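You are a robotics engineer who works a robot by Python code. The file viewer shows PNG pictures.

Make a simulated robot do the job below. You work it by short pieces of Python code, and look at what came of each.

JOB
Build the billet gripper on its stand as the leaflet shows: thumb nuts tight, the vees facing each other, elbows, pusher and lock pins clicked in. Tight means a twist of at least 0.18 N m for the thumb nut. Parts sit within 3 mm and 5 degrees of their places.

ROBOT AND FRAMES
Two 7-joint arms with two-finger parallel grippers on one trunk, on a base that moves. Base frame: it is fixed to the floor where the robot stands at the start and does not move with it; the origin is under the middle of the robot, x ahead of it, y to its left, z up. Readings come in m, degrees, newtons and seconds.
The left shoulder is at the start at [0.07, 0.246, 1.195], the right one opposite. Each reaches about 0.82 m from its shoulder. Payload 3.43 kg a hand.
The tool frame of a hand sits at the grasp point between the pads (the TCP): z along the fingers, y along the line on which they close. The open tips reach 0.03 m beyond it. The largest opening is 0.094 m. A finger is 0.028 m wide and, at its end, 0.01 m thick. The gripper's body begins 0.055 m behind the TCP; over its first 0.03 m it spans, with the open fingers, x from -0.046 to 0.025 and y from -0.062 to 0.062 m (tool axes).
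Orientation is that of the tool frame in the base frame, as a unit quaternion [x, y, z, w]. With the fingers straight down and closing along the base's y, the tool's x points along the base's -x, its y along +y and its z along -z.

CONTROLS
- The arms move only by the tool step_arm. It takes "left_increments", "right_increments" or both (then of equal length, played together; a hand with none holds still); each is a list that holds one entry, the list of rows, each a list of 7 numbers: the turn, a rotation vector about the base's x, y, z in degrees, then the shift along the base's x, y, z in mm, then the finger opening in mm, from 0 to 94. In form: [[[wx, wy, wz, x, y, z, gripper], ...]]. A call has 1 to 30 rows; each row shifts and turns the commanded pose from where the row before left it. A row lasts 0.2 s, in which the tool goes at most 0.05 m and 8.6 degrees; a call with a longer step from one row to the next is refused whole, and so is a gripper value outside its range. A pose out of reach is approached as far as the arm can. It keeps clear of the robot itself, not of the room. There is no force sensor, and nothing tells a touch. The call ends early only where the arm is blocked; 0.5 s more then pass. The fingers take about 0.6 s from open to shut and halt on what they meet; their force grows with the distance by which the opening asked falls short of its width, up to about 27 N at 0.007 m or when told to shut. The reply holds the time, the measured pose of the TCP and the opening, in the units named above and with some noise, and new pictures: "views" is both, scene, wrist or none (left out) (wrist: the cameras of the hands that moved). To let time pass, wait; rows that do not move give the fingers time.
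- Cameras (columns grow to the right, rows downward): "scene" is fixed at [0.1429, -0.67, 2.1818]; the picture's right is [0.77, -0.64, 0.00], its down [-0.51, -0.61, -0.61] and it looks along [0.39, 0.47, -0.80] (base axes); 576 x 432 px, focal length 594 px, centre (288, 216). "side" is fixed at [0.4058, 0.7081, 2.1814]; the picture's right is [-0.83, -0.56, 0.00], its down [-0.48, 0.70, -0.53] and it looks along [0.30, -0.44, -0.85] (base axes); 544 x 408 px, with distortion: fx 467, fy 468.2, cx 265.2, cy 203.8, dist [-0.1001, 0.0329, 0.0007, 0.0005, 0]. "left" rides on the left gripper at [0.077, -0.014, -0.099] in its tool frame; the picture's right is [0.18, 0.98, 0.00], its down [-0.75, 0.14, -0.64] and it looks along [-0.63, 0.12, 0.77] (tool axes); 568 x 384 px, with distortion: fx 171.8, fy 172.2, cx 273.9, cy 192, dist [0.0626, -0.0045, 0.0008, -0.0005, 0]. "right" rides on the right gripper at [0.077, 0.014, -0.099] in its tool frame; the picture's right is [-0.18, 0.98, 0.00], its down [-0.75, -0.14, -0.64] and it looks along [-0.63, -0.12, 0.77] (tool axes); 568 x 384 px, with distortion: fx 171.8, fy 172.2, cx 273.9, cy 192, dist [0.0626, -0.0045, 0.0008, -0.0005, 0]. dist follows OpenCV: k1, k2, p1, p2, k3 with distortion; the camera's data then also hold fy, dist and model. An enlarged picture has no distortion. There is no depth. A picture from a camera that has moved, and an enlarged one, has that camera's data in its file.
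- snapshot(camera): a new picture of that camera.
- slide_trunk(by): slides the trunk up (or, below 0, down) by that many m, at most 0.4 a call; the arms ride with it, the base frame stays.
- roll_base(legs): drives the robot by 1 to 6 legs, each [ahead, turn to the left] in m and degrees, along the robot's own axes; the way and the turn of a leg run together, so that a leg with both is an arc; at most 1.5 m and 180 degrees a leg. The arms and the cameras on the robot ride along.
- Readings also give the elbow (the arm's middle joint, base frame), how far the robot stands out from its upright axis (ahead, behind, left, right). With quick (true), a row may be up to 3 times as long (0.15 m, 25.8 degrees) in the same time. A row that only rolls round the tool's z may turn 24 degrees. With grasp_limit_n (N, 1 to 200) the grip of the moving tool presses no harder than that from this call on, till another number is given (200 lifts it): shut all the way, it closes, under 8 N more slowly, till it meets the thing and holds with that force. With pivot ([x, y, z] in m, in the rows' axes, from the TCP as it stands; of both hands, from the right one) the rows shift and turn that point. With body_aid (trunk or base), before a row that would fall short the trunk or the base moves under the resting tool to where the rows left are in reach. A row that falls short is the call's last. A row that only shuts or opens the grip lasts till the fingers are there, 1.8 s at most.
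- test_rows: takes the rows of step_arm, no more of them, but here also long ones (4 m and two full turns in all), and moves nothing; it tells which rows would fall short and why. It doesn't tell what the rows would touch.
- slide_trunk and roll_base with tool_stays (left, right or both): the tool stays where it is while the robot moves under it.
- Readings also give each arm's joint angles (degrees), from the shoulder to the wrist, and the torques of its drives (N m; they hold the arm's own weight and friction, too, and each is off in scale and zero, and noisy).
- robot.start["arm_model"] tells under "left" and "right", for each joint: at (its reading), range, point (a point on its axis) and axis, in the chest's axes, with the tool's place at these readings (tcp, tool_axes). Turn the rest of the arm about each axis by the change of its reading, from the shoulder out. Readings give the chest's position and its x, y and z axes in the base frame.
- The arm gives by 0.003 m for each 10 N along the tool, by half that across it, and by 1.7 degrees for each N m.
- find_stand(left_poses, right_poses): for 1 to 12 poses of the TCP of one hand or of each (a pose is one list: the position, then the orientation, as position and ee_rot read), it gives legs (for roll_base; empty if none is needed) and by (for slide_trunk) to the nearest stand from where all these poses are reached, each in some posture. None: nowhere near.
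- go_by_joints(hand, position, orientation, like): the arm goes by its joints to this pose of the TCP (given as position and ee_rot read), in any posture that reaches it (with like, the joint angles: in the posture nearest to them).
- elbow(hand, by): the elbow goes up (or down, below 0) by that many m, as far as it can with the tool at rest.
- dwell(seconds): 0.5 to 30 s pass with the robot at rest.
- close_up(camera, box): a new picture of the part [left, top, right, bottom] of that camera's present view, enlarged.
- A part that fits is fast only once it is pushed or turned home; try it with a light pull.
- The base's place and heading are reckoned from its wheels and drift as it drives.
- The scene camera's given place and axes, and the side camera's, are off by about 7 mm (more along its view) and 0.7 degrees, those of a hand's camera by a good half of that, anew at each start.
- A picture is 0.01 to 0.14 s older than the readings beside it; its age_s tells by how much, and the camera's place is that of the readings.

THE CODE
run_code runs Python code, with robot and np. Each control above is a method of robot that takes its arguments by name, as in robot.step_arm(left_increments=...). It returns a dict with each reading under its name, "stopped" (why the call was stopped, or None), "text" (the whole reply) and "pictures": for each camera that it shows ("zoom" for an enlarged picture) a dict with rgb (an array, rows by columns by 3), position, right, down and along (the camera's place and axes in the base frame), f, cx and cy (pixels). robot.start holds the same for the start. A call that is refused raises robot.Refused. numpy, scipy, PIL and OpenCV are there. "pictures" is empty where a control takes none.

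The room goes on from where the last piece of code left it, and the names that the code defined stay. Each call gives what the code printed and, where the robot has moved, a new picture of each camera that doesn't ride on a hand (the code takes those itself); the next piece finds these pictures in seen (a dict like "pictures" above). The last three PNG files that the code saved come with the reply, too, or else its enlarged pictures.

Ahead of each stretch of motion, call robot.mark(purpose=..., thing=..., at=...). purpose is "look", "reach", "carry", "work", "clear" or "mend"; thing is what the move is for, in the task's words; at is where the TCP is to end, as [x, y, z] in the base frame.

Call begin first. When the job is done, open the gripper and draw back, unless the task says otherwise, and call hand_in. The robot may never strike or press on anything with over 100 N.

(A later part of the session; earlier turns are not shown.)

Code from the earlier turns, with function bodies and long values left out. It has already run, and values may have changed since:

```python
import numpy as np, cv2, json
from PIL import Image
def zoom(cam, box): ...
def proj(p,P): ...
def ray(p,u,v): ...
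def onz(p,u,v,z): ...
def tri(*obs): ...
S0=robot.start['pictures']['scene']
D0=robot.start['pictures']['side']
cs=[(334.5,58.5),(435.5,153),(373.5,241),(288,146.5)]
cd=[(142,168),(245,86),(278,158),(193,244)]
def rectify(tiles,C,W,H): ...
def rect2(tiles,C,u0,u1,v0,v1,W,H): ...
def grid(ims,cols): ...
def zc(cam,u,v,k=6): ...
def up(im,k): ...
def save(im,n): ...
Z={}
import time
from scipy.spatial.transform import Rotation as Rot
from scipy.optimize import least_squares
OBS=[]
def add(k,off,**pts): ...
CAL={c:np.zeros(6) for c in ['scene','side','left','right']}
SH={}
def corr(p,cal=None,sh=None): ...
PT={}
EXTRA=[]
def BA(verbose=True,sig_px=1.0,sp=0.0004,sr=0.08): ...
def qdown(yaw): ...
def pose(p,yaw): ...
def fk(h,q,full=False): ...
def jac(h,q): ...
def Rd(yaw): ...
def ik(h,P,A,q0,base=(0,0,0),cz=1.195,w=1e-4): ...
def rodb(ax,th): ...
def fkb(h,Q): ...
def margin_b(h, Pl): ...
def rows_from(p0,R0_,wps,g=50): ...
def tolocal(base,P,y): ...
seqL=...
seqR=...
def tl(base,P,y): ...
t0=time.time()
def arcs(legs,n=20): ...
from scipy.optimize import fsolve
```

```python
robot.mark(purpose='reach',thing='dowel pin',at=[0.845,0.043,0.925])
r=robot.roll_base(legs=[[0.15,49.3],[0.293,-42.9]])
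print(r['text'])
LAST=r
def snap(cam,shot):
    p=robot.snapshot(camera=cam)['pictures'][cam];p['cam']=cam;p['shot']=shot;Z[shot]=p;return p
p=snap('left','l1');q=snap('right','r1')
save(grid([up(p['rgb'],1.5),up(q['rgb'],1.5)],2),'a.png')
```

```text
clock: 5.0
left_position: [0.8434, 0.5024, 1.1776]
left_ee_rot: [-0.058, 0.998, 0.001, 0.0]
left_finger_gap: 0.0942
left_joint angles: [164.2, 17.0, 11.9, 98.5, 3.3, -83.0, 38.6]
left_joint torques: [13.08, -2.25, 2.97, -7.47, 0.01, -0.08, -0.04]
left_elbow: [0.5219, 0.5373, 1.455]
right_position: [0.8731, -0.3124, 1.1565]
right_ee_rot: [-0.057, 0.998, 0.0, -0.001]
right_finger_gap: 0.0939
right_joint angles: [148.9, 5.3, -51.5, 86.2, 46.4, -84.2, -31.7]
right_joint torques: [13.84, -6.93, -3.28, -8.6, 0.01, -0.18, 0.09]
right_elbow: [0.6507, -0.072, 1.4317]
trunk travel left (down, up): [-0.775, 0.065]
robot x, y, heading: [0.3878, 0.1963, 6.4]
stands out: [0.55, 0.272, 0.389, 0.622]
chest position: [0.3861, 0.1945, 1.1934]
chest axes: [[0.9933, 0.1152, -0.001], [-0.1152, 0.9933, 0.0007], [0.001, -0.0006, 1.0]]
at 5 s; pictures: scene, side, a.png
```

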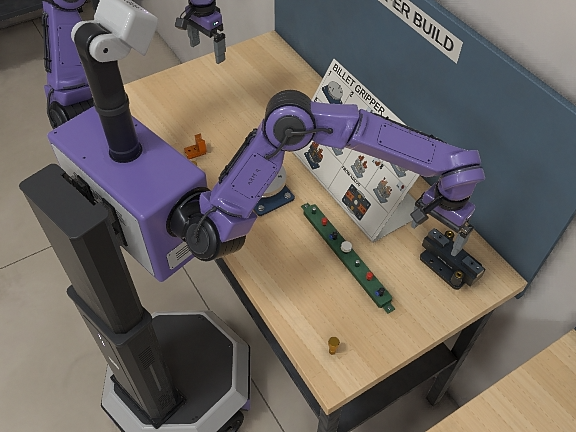

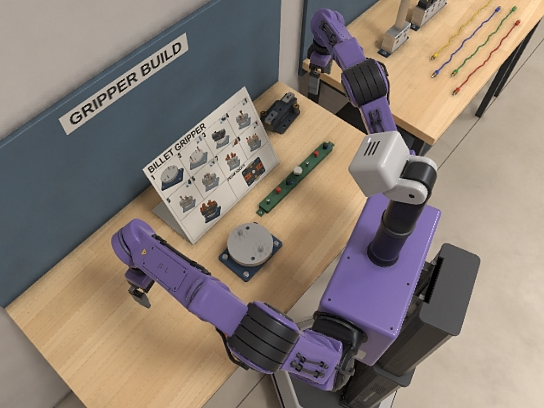

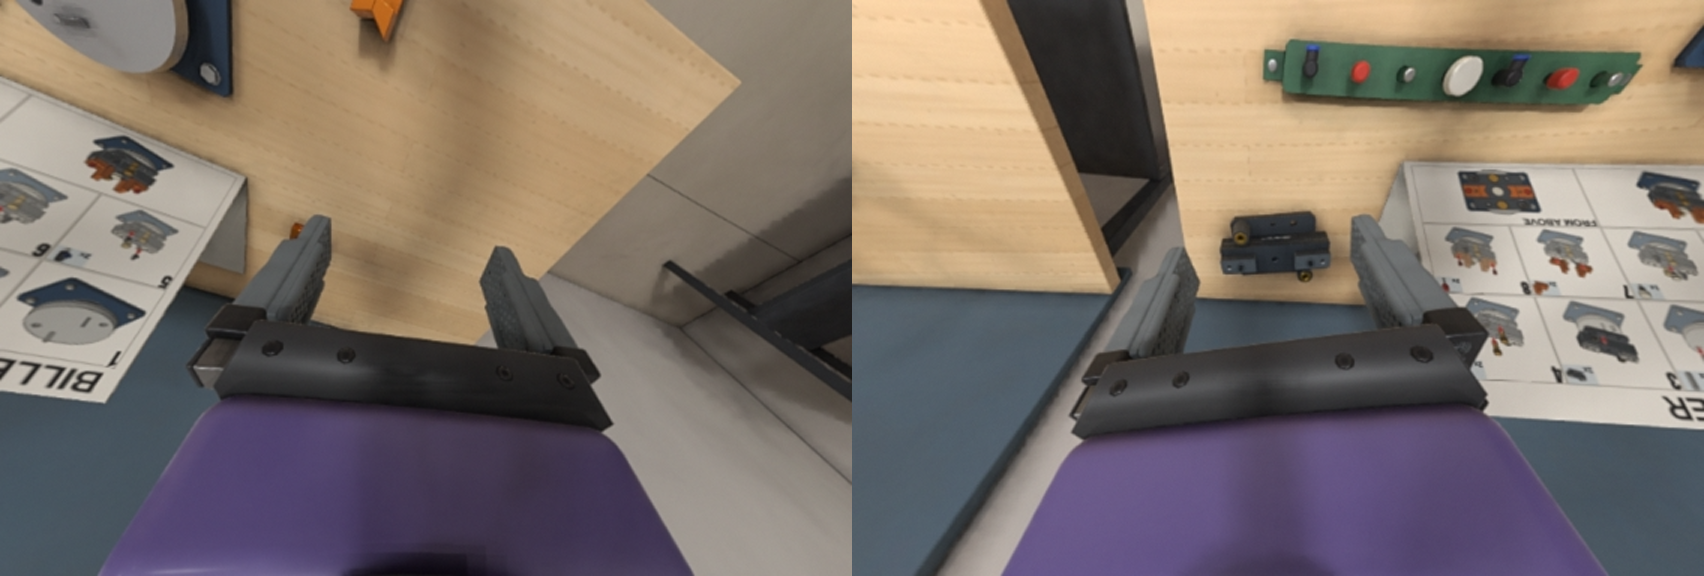

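```python
print(Z['r1']['position'],Z['r1']['along'],Z['r1']['right'],Z['l1']['position'])
RS=[]
for i in range(4):
    r=robot.dwell(seconds=0.5);p=robot.snapshot(camera='right')['pictures']['right'];pl=robot.snapshot(camera='left')['pictures']['left']
    RS.append((r,p,pl))
    print(r['clock'],r['right_position'],r['right_ee_rot'],r['right_joint angles'],r['right_finger_gap'],r['chest position'],r['robot x, y, heading'])
    print('    cam',p['position'],p['along'],p['right'],pl['position'], r['right_joint torques'])
```

```text
[ 0.7933 -0.308   1.2559] [ 0.6397 -0.0443 -0.7673] [ 0.0686  0.9977 -0.0003] [0.7701 0.4792 1.2769]
5.5 [0.8708, -0.3123, 1.1584] [-0.057, 0.998, 0.0, 0.0] [148.9, 5.3, -51.5, 86.2, 46.4, -84.2, -31.7] 0.0939 [0.3851, 0.1954, 1.1942] [0.3878, 0.1963, 6.4]
    cam [ 0.7928 -0.3072  1.2569] [ 0.6394 -0.0455 -0.7675] [ 0.0707  0.9974 -0.0001] [0.7687 0.4802 1.2785] [14.15, -7.12, -3.29, -8.28, 0.04, -0.15, 0.09]
6.1 [0.8706, -0.3121, 1.1586] [-0.057, 0.998, 0.0, 0.0] [148.9, 5.3, -51.5, 86.2, 46.4, -84.2, -31.7] 0.0939 [0.3848, 0.1956, 1.1942] [0.3878, 0.1963, 6.4]
    cam [ 0.7925 -0.307   1.2571] [ 0.6397 -0.0455 -0.7673] [ 0.0706  0.9975 -0.0002] [0.7684 0.4804 1.2785] [13.98, -7.24, -3.17, -8.28, 0.04, -0.07, 0.06]
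6.6 [0.8706, -0.312, 1.1586] [-0.057, 0.998, 0.0, 0.0] [148.9, 5.3, -51.5, 86.2, 46.4, -84.2, -31.7] 0.0939 [0.3847, 0.1956, 1.1942] [0.3878, 0.1963, 6.4]
    cam [ 0.7925 -0.307   1.2572] [ 0.6397 -0.0454 -0.7673] [ 0.0705  0.9975 -0.0002] [0.7683 0.4805 1.2786] [14.05, -7.39, -3.3, -8.29, 0.03, -0.07, 0.08]
7.1 [0.8706, -0.3121, 1.1586] [-0.057, 0.998, 0.0, 0.0] [148.9, 5.3, -51.5, 86.2, 46.4, -84.2, -31.7] 0.0939 [0.3847, 0.1956, 1.1942] [0.3878, 0.1963, 6.4]
    cam [ 0.7925 -0.307   1.2571] [ 0.6397 -0.0454 -0.7673] [ 0.0705  0.9975 -0.0002] [0.7683 0.4805 1.2786] [14.03, -7.4, -3.11, -8.43, 0.03, -0.07, 0.08]
at 7 s; pictures: scene, side
```

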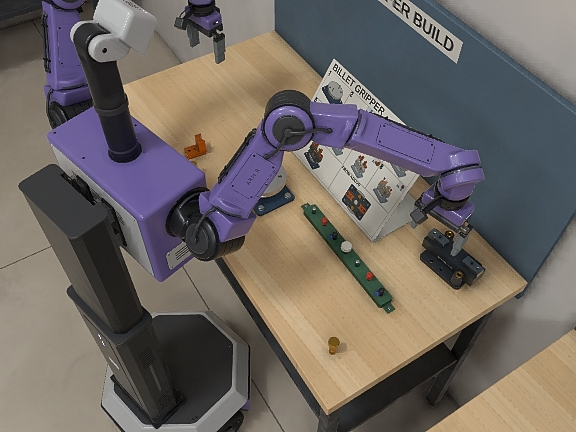

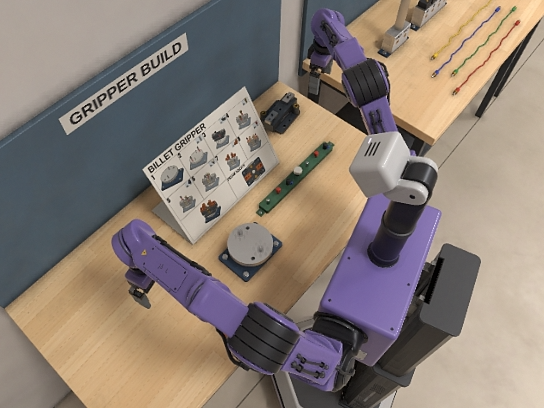

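```python
from PIL import ImageDraw
from scipy.ndimage import map_coordinates, gaussian_filter
RAD=dict(holeA=6,holeB=6,dow1=4,dow2=4,red1=6.5,red2=6.5,elb1=6,elb2=6,push=13,scr1=4.5,scr2=4.5,b_c=5,b_portF=4.5,b_portN=4.5,b_hL=4,b_hR=4,b_dow=5.5,b_stud=4,nut1=12,nut2=12,boltLN=6.5,boltRN=6.5,boltLF=6.5,boltRF=6.5,j1o=4,j1i=4,j2o=4,j2i=4,studA=2.5,studB=2.5,b_pL=2.5,b_pR=2.5)
def rcrop(p,X,half,n=200):
    t=np.linspace(half,-half,n)*1e-3
    gx,gy=np.meshgrid(t,t,indexing='ij')
    P=np.stack([X[0]+gx,X[1]+gy,X[2]+0*gx],-1)
    q=proj(corr(p),P).astype(np.float32)
    return cv2.remap(p['rgb'],q[...,0],q[...,1],cv2.INTER_CUBIC)
def fitcirc(im,half,r,search=2.0,dr=0.6):
    n=im.shape[0];s=(n-1)/(2*half)
    f=np.sqrt(im.astype(float)+10);f=gaussian_filter(f,(1.2,1.2,0))
    g0,g1=np.gradient(f,axis=(0,1))
    th=np.linspace(0,2*np.pi,72,endpoint=False);c,sn=np.cos(th),np.sin(th)
    def score(ci,cj,rr):
        I=ci[...,None]+rr[...,None]*c;J=cj[...,None]+rr[...,None]*sn
        acc=0;tan=0
        for k in range(3):
            a=map_coordinates(g0[...,k],[I,J],order=1);b=map_coordinates(g1[...,k],[I,J],order=1)
            acc=acc+(a*c+b*sn)**2;tan=tan+(-a*sn+b*c)**2
        return np.sqrt(np.maximum(np.sqrt(acc)-np.sqrt(tan),0)).mean(-1)
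    m=(n-1)/2
    o=np.arange(-search*s,search*s+.1,max(1.0,search*s/14));rs=np.arange((r-dr)*s,(r+dr)*s+.1,1.0)
    A,B,C=np.meshgrid(m+o,m+o,rs,indexing='ij');sc=score(A,B,C);i=np.unravel_index(sc.argmax(),sc.shape);b=(A[i],B[i],C[i])
    o=np.linspace(-1.5,1.5,13);A,B,C=np.meshgrid(b[0]+o,b[1]+o,b[2]+(o[::2] if dr>0 else o[6:7]),indexing='ij');sc=score(A,B,C);i=np.unravel_index(sc.argmax(),sc.shape)
    return -(A[i]-m)/s,-(B[i]-m)/s,C[i]/s,sc[i]
PEND={}
def grab(cam,shot,names,pts=None):
    if shot not in Z: snap(cam,shot)
    p=Z[shot];out=[]
    for n in names:
        X=(pts or PT)[n] if n in (pts or PT) else PT[n]
        cp=corr(p);d=X-cp['position']
        if d@cp['along']<0.3*np.linalg.norm(d):continue
        u,v=proj(cp,X);H,W=p['rgb'].shape[:2]
        if not(3<u<W-3 and 3<v<H-3):continue
        z=zc(cam,u,v);z['cam']=cam;z['shot']=shot;k=shot+'_'+n;Z[k]=z;out.append((k,n))
    return out
def measure(items,search=2.0,dr=0.6,fn='a.png',cols=6,pts=None,n=200,sc=1.4):
    ims=[]
    for k,nm in items:
        X=(pts or {}).get(nm,PT.get(nm));r=RAD[nm];half=r+search+3
        im=rcrop(Z[k],X,half,n);dx,dy,rr,s_=fitcirc(im,half,r,search,dr)
        Y=X+np.array([dx,dy,0])*1e-3;PEND[(k,nm)]=(X.copy(),Y)
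        g=np.clip(255*(im/255.)**0.7,0,255).astype(np.uint8)
        I=Image.fromarray(up(g,sc));d=ImageDraw.Draw(I);m=(I.size[0]-1)/2;s=(n-1)/(2*half)*sc
        cx,cy=m-dy*s,m-dx*s
        for t in np.linspace(0,2*np.pi,24,endpoint=False):
            x,y=cx+rr*s*np.cos(t),cy+rr*s*np.sin(t);d.rectangle([x-.5,y-.5,x+.5,y+.5],fill=(0,255,0))
        d.line([cx-4,cy,cx+4,cy],fill=(0,255,0));d.line([cx,cy-4,cx,cy+4],fill=(0,255,0))
        d.line([m-3,m-3,m+3,m+3],fill=(255,0,255));d.line([m-3,m+3,m+3,m-3],fill=(255,0,255))
        d.rectangle([0,0,I.size[0],12],fill=(0,0,0));d.text((2,1),f'{len(ims)} {k} {nm if nm not in k else ""} {dx:.2f} {dy:.2f} r{rr:.2f} h{half:.0f}',fill=(255,255,0))
        ims.append(np.array(I))
        print(len(ims)-1,k,nm,round(dx,2),round(dy,2),'r',round(rr,2),'s',round(s_,2))
    save(grid(ims,cols),fn);global ITEMS;ITEMS=list(items)
def accept(skip=(),only=None):
    for i,(k,nm) in enumerate(ITEMS):
        if i in skip or (only is not None and i not in only):continue
        uv=proj(corr(Z[k]),PEND[(k,nm)][1])
        OBS[:]=[o for o in OBS if not(Z[o[0]]['shot']==Z[k]['shot'] and o[1]==nm)]
        OBS.append((k,nm,uv[0],uv[1]))
del Z['r1'],Z['l1']
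it=grab('right','r1',['scr2','elb2','red2','dow2','push','elb1','red1','dow1','b_c','b_portF','b_portN','b_hL','b_hR','b_dow','b_stud'])
PT['boltLF']=onz(corr(Z['d_stand']),121,242,PT['boltLN'][2]);PT['boltRF']=onz(corr(Z['s_stand']),441,281,PT['boltLN'][2])
it+=grab('left','l1',['boltLF','studB'])
measure(it,search=10,dr=1,n=240,sc=1.2)
```

```text
0 r1_scr2 scr2 -5.49 -5.79 r 4.67 s 1.19
1 r1_elb2 elb2 -5.71 -5.6 r 6.99 s 0.64
2 r1_red2 red2 -5.12 -5.8 r 7.62 s 0.8
3 r1_dow2 dow2 -4.5 -4.79 r 5.06 s 0.99
4 r1_push push -4.23 -3.9 r 14.28 s 1.14
5 r1_elb1 elb1 -3.41 -4.4 r 6.83 s 0.62
6 r1_red1 red1 -3.33 -3.41 r 7.46 s 0.77
7 r1_dow1 dow1 -2.89 -3.78 r 5.06 s 0.9
8 r1_b_c b_c -4.92 -7.78 r 4.15 s 0.81
9 r1_b_portF b_portF -3.79 -7.82 r 4.01 s 0.88
10 r1_b_portN b_portN -4.96 -7.36 r 4.16 s 0.9
11 r1_b_hL b_hL -3.61 -7.11 r 4.21 s 0.75
12 r1_b_hR b_hR -6.22 -8.0 r 3.14 s 0.76
13 r1_b_dow b_dow -4.52 -7.03 r 5.27 s 0.63
14 r1_b_stud b_stud -4.86 -7.36 r 3.71 s 0.76
15 l1_boltLF boltLF 2.82 -8.1 r 6.81 s 0.86
16 l1_studB studB -1.95 10.0 r 2.54 s 0.42
at 7 s; pictures: a.png
```

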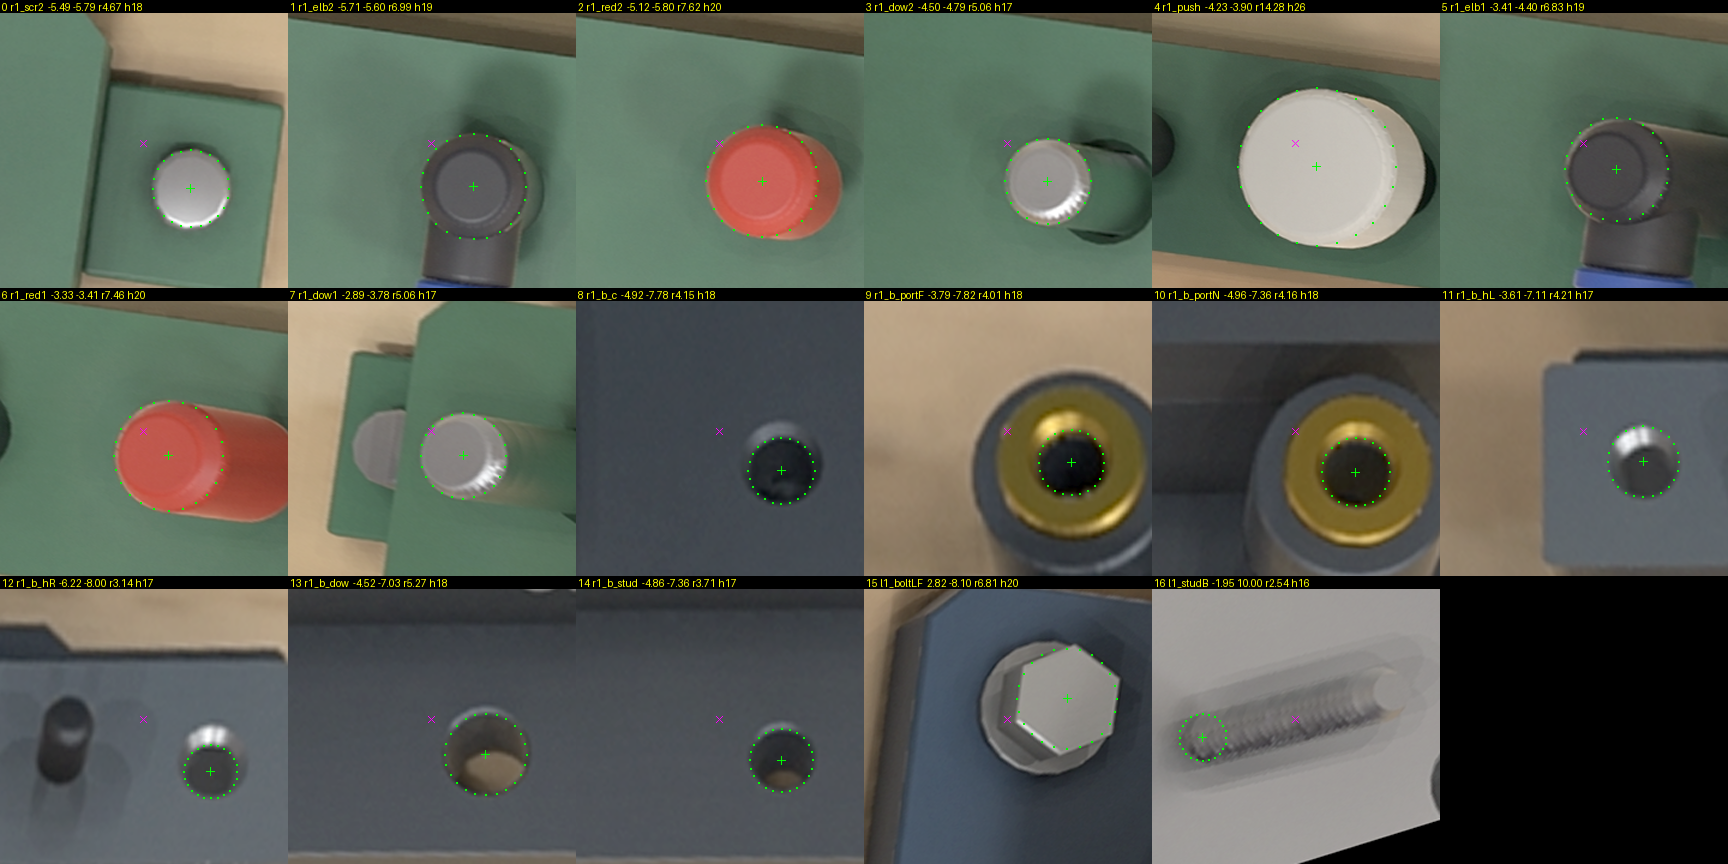

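```python
RAD.update(dow1=5,dow2=5,red1=7.5,red2=7.5,elb1=7,elb2=7,push=14.1,scr1=4.6,scr2=4.6,b_c=4.1,b_portF=4.1,b_portN=4.1,b_hL=3.2,b_hR=3.2,b_dow=5.3,b_stud=3.7,boltLF=6.7,boltRF=6.7,boltLN=6.7,boltRN=6.7)
accept(skip=(11,16))
ST={0:np.zeros(6),1:np.zeros(6)};CURST=1
STOF={'l0':0,'r0':0}
def corr(p,cal=None,sh=None,st=None):
    c=CAL[p['cam']] if cal is None else cal
    if '_R' not in p:
        R=np.stack([p['right'],p['down'],p['along']],1);U,_,Vt=np.linalg.svd(R);p['_R']=U@Vt
    R=p['_R']
    pos=p['position']+R@c[:3];R2=R@Rot.from_rotvec(c[3:]).as_matrix()
    s=SH.get(p.get('shot')) if sh is None else sh
    if s is not None:
        pos=pos+s[:3];R2=Rot.from_rotvec(s[3:]).as_matrix()@R2
    k=STOF.get(p.get('shot'),CURST)
    if k!=CURST and p['cam'] in('left','right'):
        s=(ST if st is None else st)[k];Rs=Rot.from_rotvec(s[3:]).as_matrix();c0=np.array([.8,.2,.9])
        pos=Rs@(pos-c0)+c0+s[:3];R2=Rs@R2
    q={k:v for k,v in p.items() if k!='rgb'};q['position']=pos;q['right']=R2[:,0];q['down']=R2[:,1];q['along']=R2[:,2]
    return q
from scipy.sparse import lil_matrix
def BA(verbose=True,sig_px=0.8,sp=0.0003,sr=0.06,show=None):
    names=sorted({o[1] for o in OBS if len({Z[q[0]]['shot'] for q in OBS if q[1]==o[1]})>1})
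    obs=[o for o in OBS if o[1] in names]
    shots=sorted({Z[o[0]]['shot'] for o in obs if Z[o[0]]['cam'] in('left','right')})
    cams=list(CAL);sts=[k for k in ST if k!=CURST]
    X0=[PT[n] if n in PT else tri(*[(corr(Z[o[0]]),o[2],o[3]) for o in obs if o[1]==n])[0] for n in names]
    x0=np.concatenate([CAL[c] for c in cams]+[SH.get(s,np.zeros(6)) for s in shots]+[ST[k] for k in sts]+X0)
    ni=np.array([names.index(o[1]) for o in obs])
    xy=np.array([[(o[2]-Z[o[0]]['cx'])/Z[o[0]]['f'],(o[3]-Z[o[0]]['cy'])/Z[o[0]]['f']] for o in obs]);ff=np.array([Z[o[0]]['f'] for o in obs])
    allshots=sorted({Z[o[0]]['shot'] for o in obs});rep={Z[o[0]]['shot']:Z[o[0]] for o in obs}
    si=np.array([allshots.index(Z[o[0]]['shot']) for o in obs])
    n1=24+6*len(shots);n0=n1+6*len(sts)
    cache={}
    def f(x):
        cal={c:x[6*i:6*i+6] for i,c in enumerate(cams)}
        sh={s:x[24+6*i:30+6*i] for i,s in enumerate(shots)}
        st={k:x[n1+6*i:n1+6+6*i] for i,k in enumerate(sts)}
        X=x[n0:].reshape(-1,3);C=[];RR=[]
        for s in allshots:
            p=rep[s];shs=sh.get(s,np.zeros(6));key=(s,cal[p['cam']].tobytes(),shs.tobytes(),x[n1:n0].tobytes())
            if key not in cache:
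                q=corr(p,cal[p['cam']],shs,st);cache[key]=(q['position'],np.stack([q['right'],q['down'],q['along']]))
            C.append(cache[key][0]);RR.append(cache[key][1])
        C=np.array(C);RR=np.array(RR)
        d=np.einsum('nij,nj->ni',RR[si],X[ni]-C[si]);r=(d[:,:2]/d[:,2:]-xy)*ff[:,None]
        dist=np.linalg.norm(d,axis=1);sg=np.sqrt(sig_px**2+(0.00012*ff/d[:,2])**2)*(1+0.5*(xy**2).sum(1))
        pr=[]
        for c in cams:
            s=(np.array([.012,.012,.015]+[np.radians(.8)]*3) if c in('scene','side') else np.array([.003]*3+[np.radians(.35)]*3))
            pr.append(cal[c]/s)
        for s in shots: pr.append(sh[s]/np.array([sp]*3+[np.radians(sr)]*3))
        for k in sts: pr.append(st[k]/np.array([.01,.01,.001]+list(np.radians([.1,.1,1]))))
        P=dict(PT);P.update(zip(names,X))
        ex=[np.atleast_1d(e(P,cal)) for e in EXTRA]
        return np.concatenate([(r/sg[:,None]).ravel()]+pr+ex)
    s=least_squares(f,x0,x_scale=1e-3,loss='soft_l1',f_scale=2.0,max_nfev=40)
    x=s.x
    for i,c in enumerate(cams):CAL[c]=x[6*i:6*i+6]
    for i,k in enumerate(shots):SH[k]=x[24+6*i:30+6*i]
    for i,k in enumerate(sts):ST[k]=x[n1+6*i:n1+6+6*i]
    cov=np.linalg.inv(s.jac.T@s.jac);sd=np.sqrt(np.diag(cov))
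    for i,n in enumerate(names):PT[n]=x[n0+3*i:n0+3*i+3]
    r=f(x)[:2*len(obs)].reshape(-1,2)
    print('rms',round(np.sqrt((r**2).mean()),2),len(obs))
    for o,e in zip(obs,r):
        if np.abs(e).max()>2.5:print('  out',o[:2],np.round(e,1))
    for i,c in enumerate(cams):print(c,np.round(CAL[c][:3]*1e3,2),np.round(np.degrees(CAL[c][3:]),2),'sd',np.round(sd[6*i:6*i+3]*1e3,2))
    if verbose:
        for i,n in enumerate(names):
            if show is None or any(n.startswith(t) for t in show):print(n,np.round(PT[n]*1e3,1),np.round(sd[n0+3*i:n0+3*i+3]*1e3,1))
        for k in shots:print(k,np.round(SH[k][:3]*1e3,2),np.round(np.degrees(SH[k][3:]),2))
        for k in sts:print('st',k,np.round(ST[k][:3]*1e3,2),np.round(np.degrees(ST[k][3:]),2))
BA(False)
old=[(o[0],o[1]) for o in OBS if Z[o[0]]['shot'] in('s','d','l0','r0') and o[1] in RAD and not o[1].startswith(('stud','b_p','nut'))or (o[1] in('b_portF','b_portN') and Z[o[0]]['shot'] in('s','d','l0'))]
old=list({(Z[k]['shot'],n):(k,n) for k,n in old}.values())
measure(old,search=2.5,dr=0,n=140,sc=1.2,cols=10)
```

```text
rms 0.6 115
  out ('d_stand', 'studA') [1.2 3.5]
scene [0.79 2.46 0.39] [-0.04  0.47 -0.39] sd [4.96 4.39 6.56]
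side [-6.93  6.42 10.56] [-0.03  0.45  0.32] sd [4.77 4.44 6.15]
left [ 0.32 -0.17 -1.16] [-0.01  0.   -0.11] sd [2.72 2.41 2.46]
right [-0.21  0.52  0.57] [-0.29 -0.13  0.09] sd [2.73 2.4  2.41]
0 s_stand holeA 0.22 -0.1 r 6.0 s 0.87
1 s_stand holeB 0.04 0.27 r 6.0 s 0.76
2 s_stand boltRN 0.45 0.8 r 6.7 s 0.79
3 s_stand boltRF 1.2 -2.76 r 6.7 s 0.46
4 s_rack1 scr1 -0.25 0.25 r 4.6 s 0.86
5 s_body b_c -0.78 -0.71 r 4.1 s 0.71
6 s_body b_portF -0.47 -0.6 r 4.1 s 1.0
7 s_body b_portN -0.32 -0.21 r 4.1 s 0.96
8 s_body b_hL -1.16 -0.68 r 3.2 s 0.85
9 s_body b_hR -1.28 -0.33 r 3.2 s 0.85
10 s_body b_dow -0.4 -0.22 r 5.3 s 0.78
11 s_body b_stud -0.36 -0.32 r 3.7 s 0.87
12 s_rack1 dow1 -0.1 0.08 r 5.0 s 1.0
13 s_rack1 red1 -0.12 0.07 r 7.5 s 0.75
14 s_rack1 elb1 -0.83 -0.6 r 7.0 s 0.74
15 s_rack1 push -0.04 -0.18 r 14.1 s 0.97
16 s_rack2 dow2 -0.08 -0.14 r 5.0 s 0.98
17 s_rack2 red2 -0.03 -0.49 r 7.5 s 0.78
18 s_rack2 elb2 -0.74 -0.6 r 7.0 s 0.72
19 s_rack2 scr2 -0.11 -0.14 r 4.6 s 1.16
20 s_jaw1 j1o 0.14 0.32 r 4.0 s 0.75
21 s_jaw1 j1i 0.29 0.29 r 4.0 s 0.79
Traceback (most recent call last):
  File "code18", line 77, in <module>
    measure(old,search=2.5,dr=0,n=140,sc=1.2,cols=10)
    ~~~~~~~^^^^^^^^^^^^^^^^^^^^^^^^^^^^^^^^^^^^^^^^^^
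  File "code17", line 44, in measure
    im=rcrop(Z[k],X,half,n);dx,dy,rr,s_=fitcirc(im,half,r,search,dr)
  File "code17", line 8, in rcrop
    P=np.stack([X[0]+gx,X[1]+gy,X[2]+0*gx],-1)
                ~^^^
TypeError: 'NoneType' object is not subscriptable
at 7 s; pictures: none, as the robot has not moved
```

```python
PT['j2i']=onz(corr(Z['s_jaw2']),1444-1152,667-432,PT['j2o'][2])
PT['boltRF']=onz(corr(Z['s_stand']),441,281,PT['boltLN'][2])
import io,contextlib
def quiet(f,*a,**k):
    with contextlib.redirect_stdout(io.StringIO()): return f(*a,**k)
quiet(measure,old,search=2.5,dr=0,n=140,sc=1.2,cols=10)
```

```text
at 7 s; pictures: a.png
```

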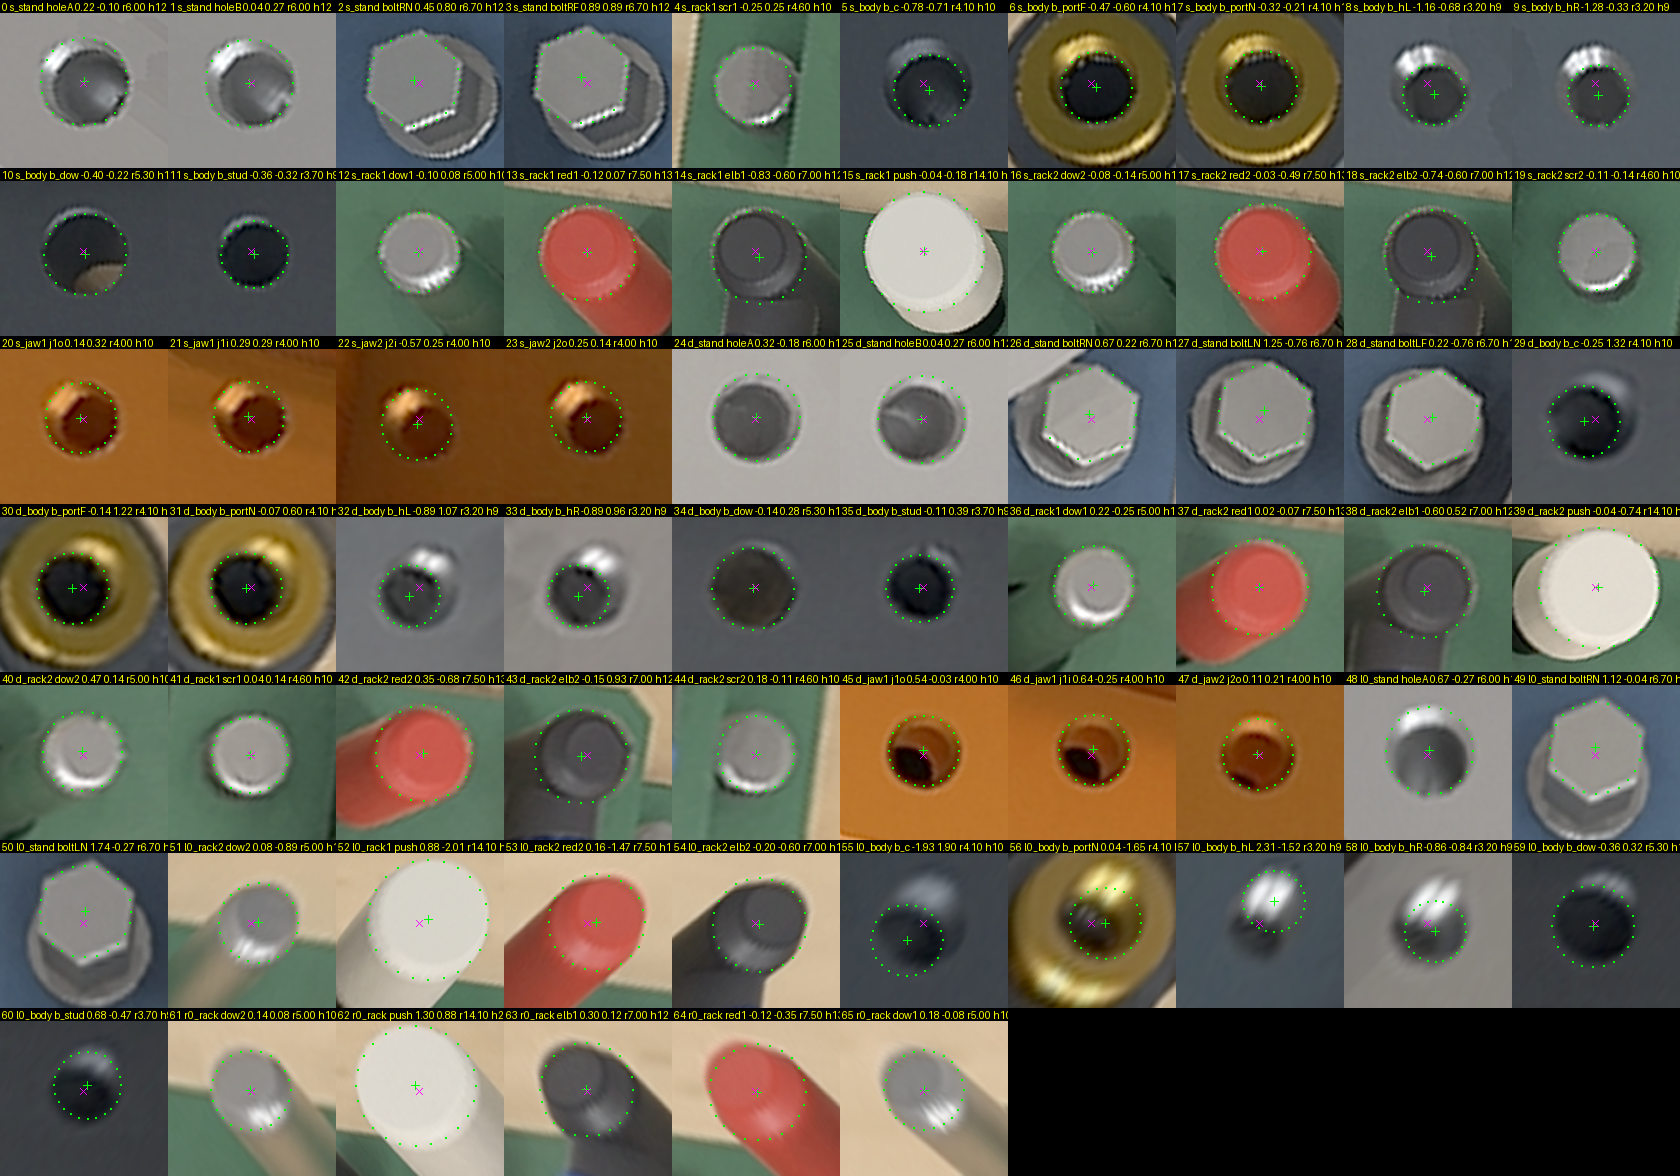

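```python
accept(skip=(22,55,56,57,58,59,60))
OBS[:]=[o for o in OBS if o[0]!='l0_body' and not(o[0]=='d_stand' and o[1]=='studA')]
BA(False)
ims=[]
for cam,shot,uvs in(('right','r1',[(215,188),(348,166)]),('left','l1',[(205,166),(336,188)])):
    for i,(u,v) in enumerate(uvs):
        z=zc(cam,u,v);z['cam']=cam;z['shot']=shot;Z[f'{shot}_f{i}']=z;ims.append(up(np.clip(255*(z['rgb']/255.)**0.7,0,255).astype(np.uint8),1.5))
save(grid(ims,2),'a.png')
ims=[]
for cam,shot,(u,v),nm in(('scene','s',(210,38),'l'),('scene','s',(447,232),'r'),('side','d',(138,292),'l'),('side','d',(316,85),'r')):
    z=zc(cam,u,v);z['cam']=cam;z['shot']=shot;Z[f'{shot}_h{nm}']=z;ims.append(up(z['rgb'],1.5))
save(grid(ims,2),'b.png')
```

```text
rms 0.32 101
scene [1.87 3.13 1.3 ] [ 0.03  0.41 -0.37] sd [5.05 4.4  6.58]
side [-8.78  5.25  8.74] [-0.09  0.51  0.33] sd [4.92 4.91 6.23]
left [ 0.53 -0.72 -1.3 ] [-0.2  -0.05 -0.07] sd [2.73 2.5  2.47]
right [-0.22  0.96  0.66] [-0.17 -0.01  0.19] sd [2.73 2.47 2.41]
at 7 s; pictures: a.png, b.png
```

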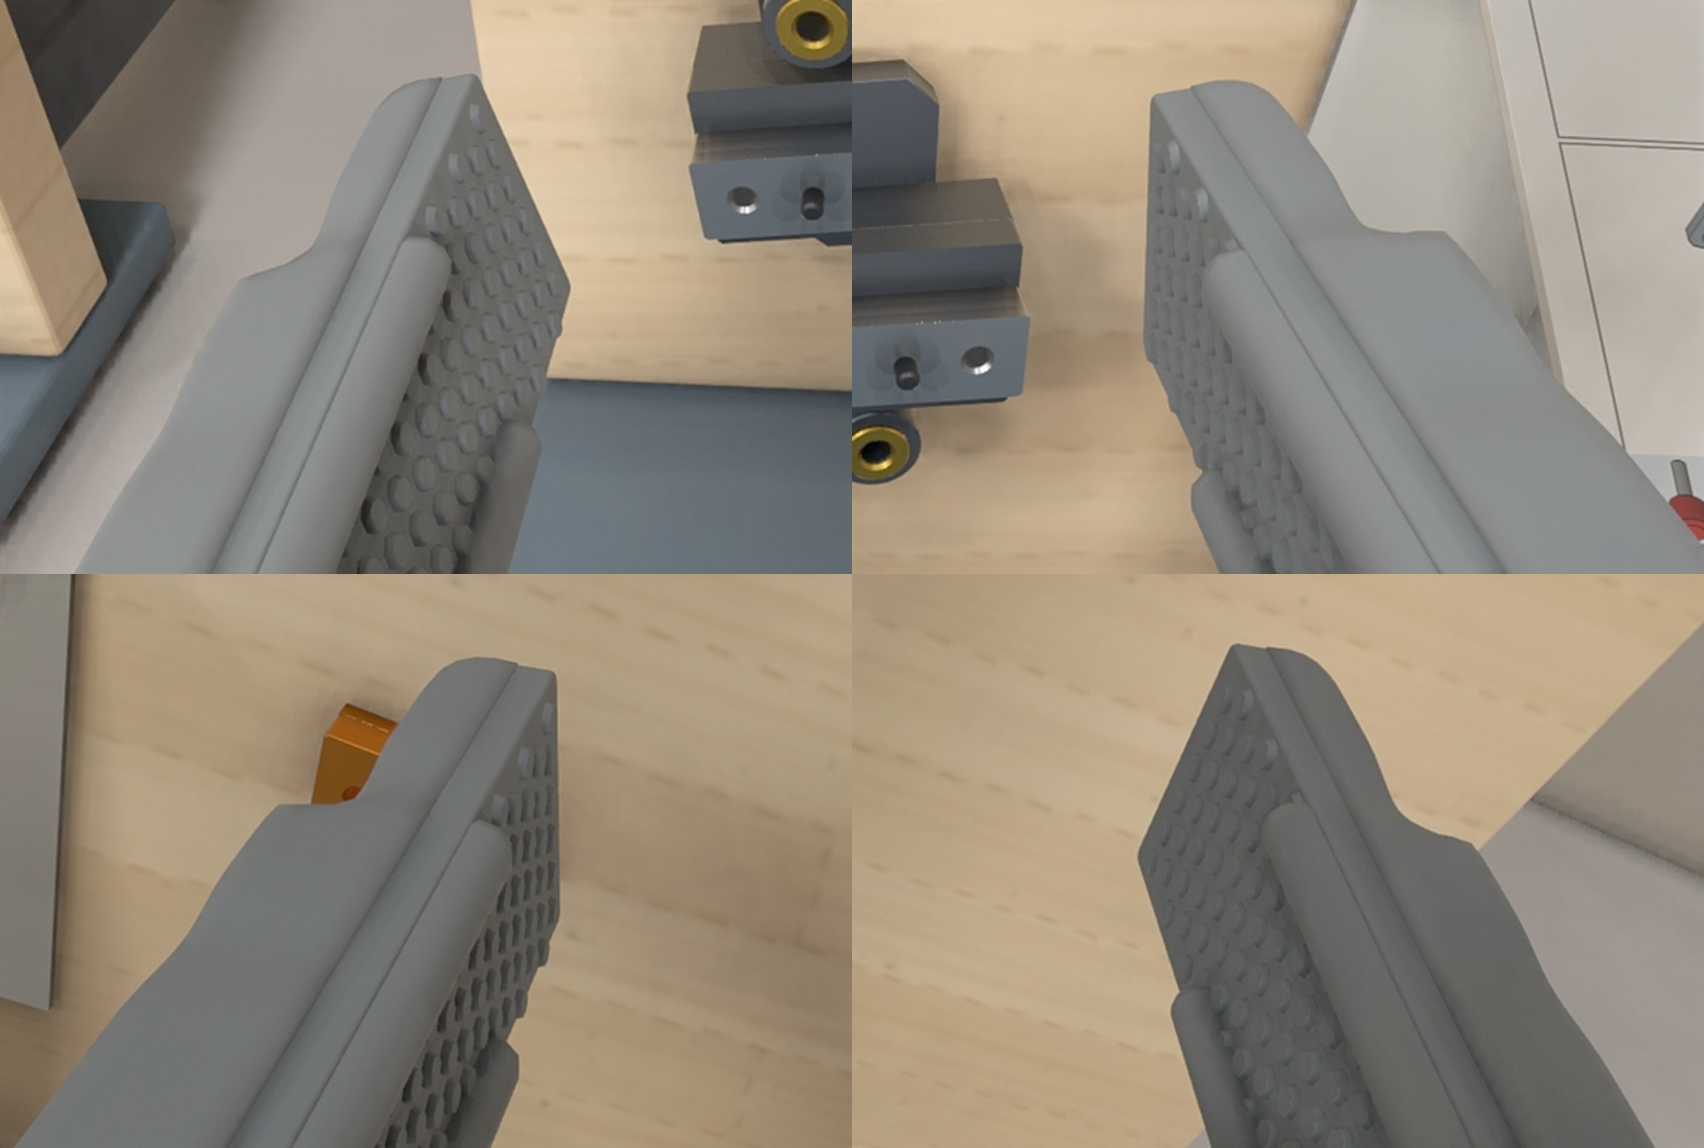

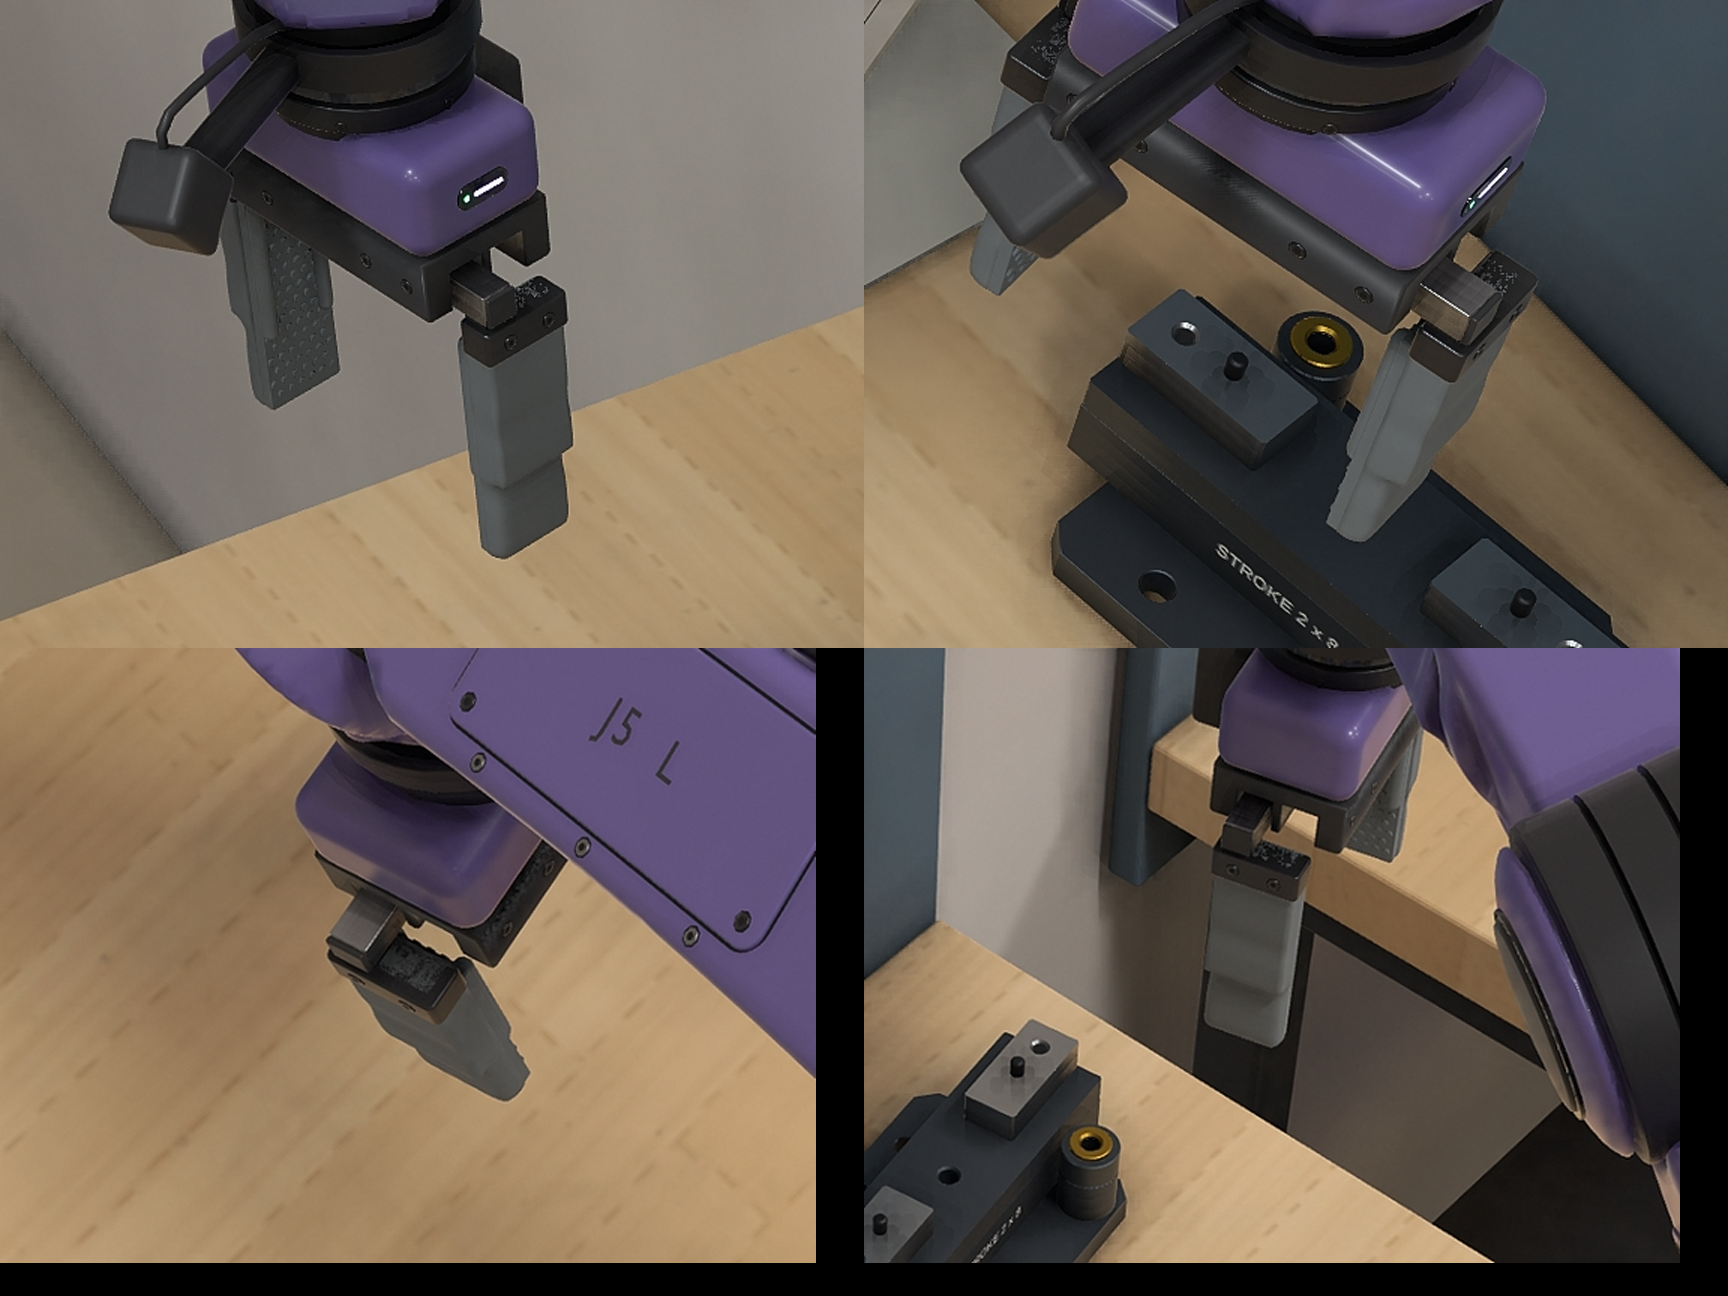

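```python
def orth(R): U,_,Vt=np.linalg.svd(R);return U@Vt
CT={'right':(np.array([0.0770,0.0140,-0.0985]),orth(np.array([[-0.1843,0.9829,0],[-0.7538,-0.1413,-0.6418],[-0.6308,-0.1184,0.7669]]).T)),
    'left':(np.array([0.0770,-0.0140,-0.0985]),orth(np.array([[0.1843,0.9829,0],[-0.7538,0.1413,-0.6418],[-0.6308,0.1184,0.7669]]).T))}
def toolpose(p):
    R=orth(np.stack([p['right'],p['down'],p['along']],1));c,Rc=CT[p['cam']];A=R@Rc.T
    return p['position']-A@c,A
def intool(p,cal=None):
    c=CAL[p['cam']] if cal is None else cal;t,Rc=CT[p['cam']];R=Rc@Rot.from_rotvec(c[3:]).as_matrix()
    q={k:v for k,v in p.items() if k!='rgb'};q['position']=t+Rc@c[:3];q['right'],q['down'],q['along']=R.T
    return q
print(toolpose(Z['r1']),toolpose(Z['l1']),RS[-1][0]['left_position'],RS[-1][0]['left_ee_rot'])
FOBS=[]
def addf(k,gap,sy,off,near=None,far=None,sc=1.5):
    for sx,uv in((1,near),(-1,far)):
        if uv is not None: FOBS.append((k,gap,sx,sy,(uv[0]-off[0]+.5)/sc-.5,(uv[1]-off[1]+.5)/sc-.5))
addf('r1_f0',.0939,-1,(0,0),(475,73),(571,288));addf('r1_f1',.0939,1,(852,0),(1151,95),(1144,352))
addf('l1_f0',.0942,-1,(0,574),(556,672),(560,920));addf('l1_f1',.0942,1,(852,574),(1234,644),(1138,855))
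def fres(cal,g):
    r=[]
    for k,gap,sx,sy,u,v in FOBS:
        q=intool(Z[k],cal[Z[k]['cam']]);r+=list((proj(q,[sx*g[0],sy*(gap/2+g[1]),g[2]])-[u,v])/1.5)
    return np.array(r+list((g-[.0135,.0005,.030])/[.001,.0008,.0004]))
def fing(P,cal,ret=False):
    g=np.array([.0135,.0005,.030]);r0=fres(cal,g)
    J=np.stack([(fres(cal,g+1e-5*np.eye(3)[i])-r0)/1e-5 for i in range(3)],1)
    d=-np.linalg.lstsq(J,r0,rcond=None)[0]
    if ret:return g+d,r0+J@d
    return r0+J@d
_fc={}
def fingc(P,cal):
    key=(cal['left'].tobytes(),cal['right'].tobytes(),len(FOBS))
    if key not in _fc:_fc[key]=fing(P,cal)
    return _fc[key]
EXTRA.append(fingc)
BA()
print(fing(PT,CAL,True))
```

```text
(array([ 0.8705, -0.3121,  1.1586]), array([[-0.9934, -0.1145, -0.0006],
       [-0.1145,  0.9934, -0.0001],
       [ 0.0006, -0.    , -1.    ]])) (array([0.8433, 0.5032, 1.1802]), array([[-0.9934, -0.1143,  0.001 ],
       [-0.1143,  0.9934, -0.0006],
       [-0.0009, -0.0007, -1.    ]])) [0.844, 0.502, 1.1782] [-0.058, 0.998, 0.001, 0.0]
rms 0.33 101
scene [ 0.41  7.17 -0.5 ] [ 0.05  0.42 -0.3 ] sd [3.8  3.77 2.63]
side [-6.3   4.48  9.01] [-0.13  0.58  0.38] sd [3.77 4.46 3.18]
left [-0.9  -1.38 -3.84] [ 0.03 -0.06  0.06] sd [0.49 0.67 1.96]
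right [-2.74 -2.59 -1.55] [-0.19 -0.06  0.23] sd [0.34 0.56 1.93]
b_c [1013.6 -307.7  920.5] [1.7 0.7 2.2]
b_dow [ 973.2 -275.8  887.4] [1.6 0.7 2.2]
b_hL [1013.5 -237.6  934.4] [1.6 0.7 2.1]
b_hR [1013.8 -377.9  934.4] [1.6 0.8 2.1]
b_pL [1013.5 -255.2  942.5] [1.6 0.7 2.1]
b_pR [1013.8 -359.4  942.4] [1.7 0.8 2.2]
b_portF [1052.7 -259.6  920.3] [1.7 0.7 2.2]
b_portN [ 974.7 -355.8  920.6] [1.6 0.7 2.2]
b_stud [ 972.4 -307.8  887.2] [1.6 0.7 2.3]
boltLF [846.8 263.  886.9] [2.4 3.7 7.9]
boltLN [759.4 276.9 892.6] [1.6 1.3 2.2]
boltRN [740.6 142.  892.6] [1.5 1.  2.2]
dow1 [840.4  35.3 909.5] [1.5 0.8 2.2]
dow2 [ 812.9 -163.2  909.6] [1.3 0.6 2.1]
elb1 [826.7 -63.8 914.2] [1.4 0.7 2.1]
elb2 [ 799.1 -262.5  914.3] [1.3 0.6 2.1]
holeA [757.6 240.8 936.2] [1.6 1.2 2.1]
holeB [828.1 166.4 936.2] [1.6 1.  2.1]
j1a [738.2 452.6 933.2] [1.8 1.6 2.3]
j1b [757.4 447.2 931.9] [1.8 1.6 2.3]
j1c [748.8 415.  931.9] [1.8 1.5 2.3]
j1d [730.1 420.9 931.8] [1.8 1.6 2.3]
j1i [725.5 438.7 894.9] [1.8 1.6 2.3]
j1o [708.2 443.4 894.7] [1.8 1.6 2.3]
j2a [1015.4  406.3  932.9] [2.2 1.3 2.3]
j2b [1048.7  402.5  932. ] [2.3 1.3 2.3]
j2c [1045.6  383.2  931.8] [2.2 1.3 2.3]
j2o [1025.3  359.4  894.7] [2.2 1.2 2.3]
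nut1 [670.8 364.4 928.8] [1.6 1.5 2.1]
nut2 [ 610.2 -293.   928.8] [1.3 0.9 2.1]
push [ 819.6 -113.6  919.2] [1.4 0.7 2.1]
red1 [833.4 -14.4 916. ] [1.4 0.8 2.1]
red2 [ 806.  -212.8  916. ] [1.3 0.6 2.1]
scr1 [845.2  72.  882.5] [1.5 0.9 2.2]
scr2 [ 794.  -299.4  882.4] [1.4 0.6 2.2]
studA [751.4 209.  956.7] [1.5 1.1 2.1]
studB [833.3 197.7 956.7] [1.6 1.1 2.1]
l0 [ 0.02 -0.06 -0.  ] [-0.03 -0.01  0.01]
l1 [-0.08  0.06 -0.05] [ 0.02  0.03 -0.01]
r0 [-0.02  0.05  0.04] [ 0.03 -0.01  0.  ]
r1 [ 0.08 -0.05  0.01] [-0.01 -0.02 -0.03]
st 0 [-0.67 -5.38  0.48] [-0.05 -0.01 -0.39]
(array([ 0.0134, -0.0006,  0.03  ]), array([-0.102 ,  0.3212,  0.0707,  0.7663,  0.0674,  0.2843, -0.1078, -1.9006,  0.204 , -0.0541, -0.2396,  0.2161,  0.2049, -0.6031, -0.2763,  0.8893, -0.0797,
       -1.3418, -0.0262]))
at 7 s; pictures: none, as the robot has not moved
```

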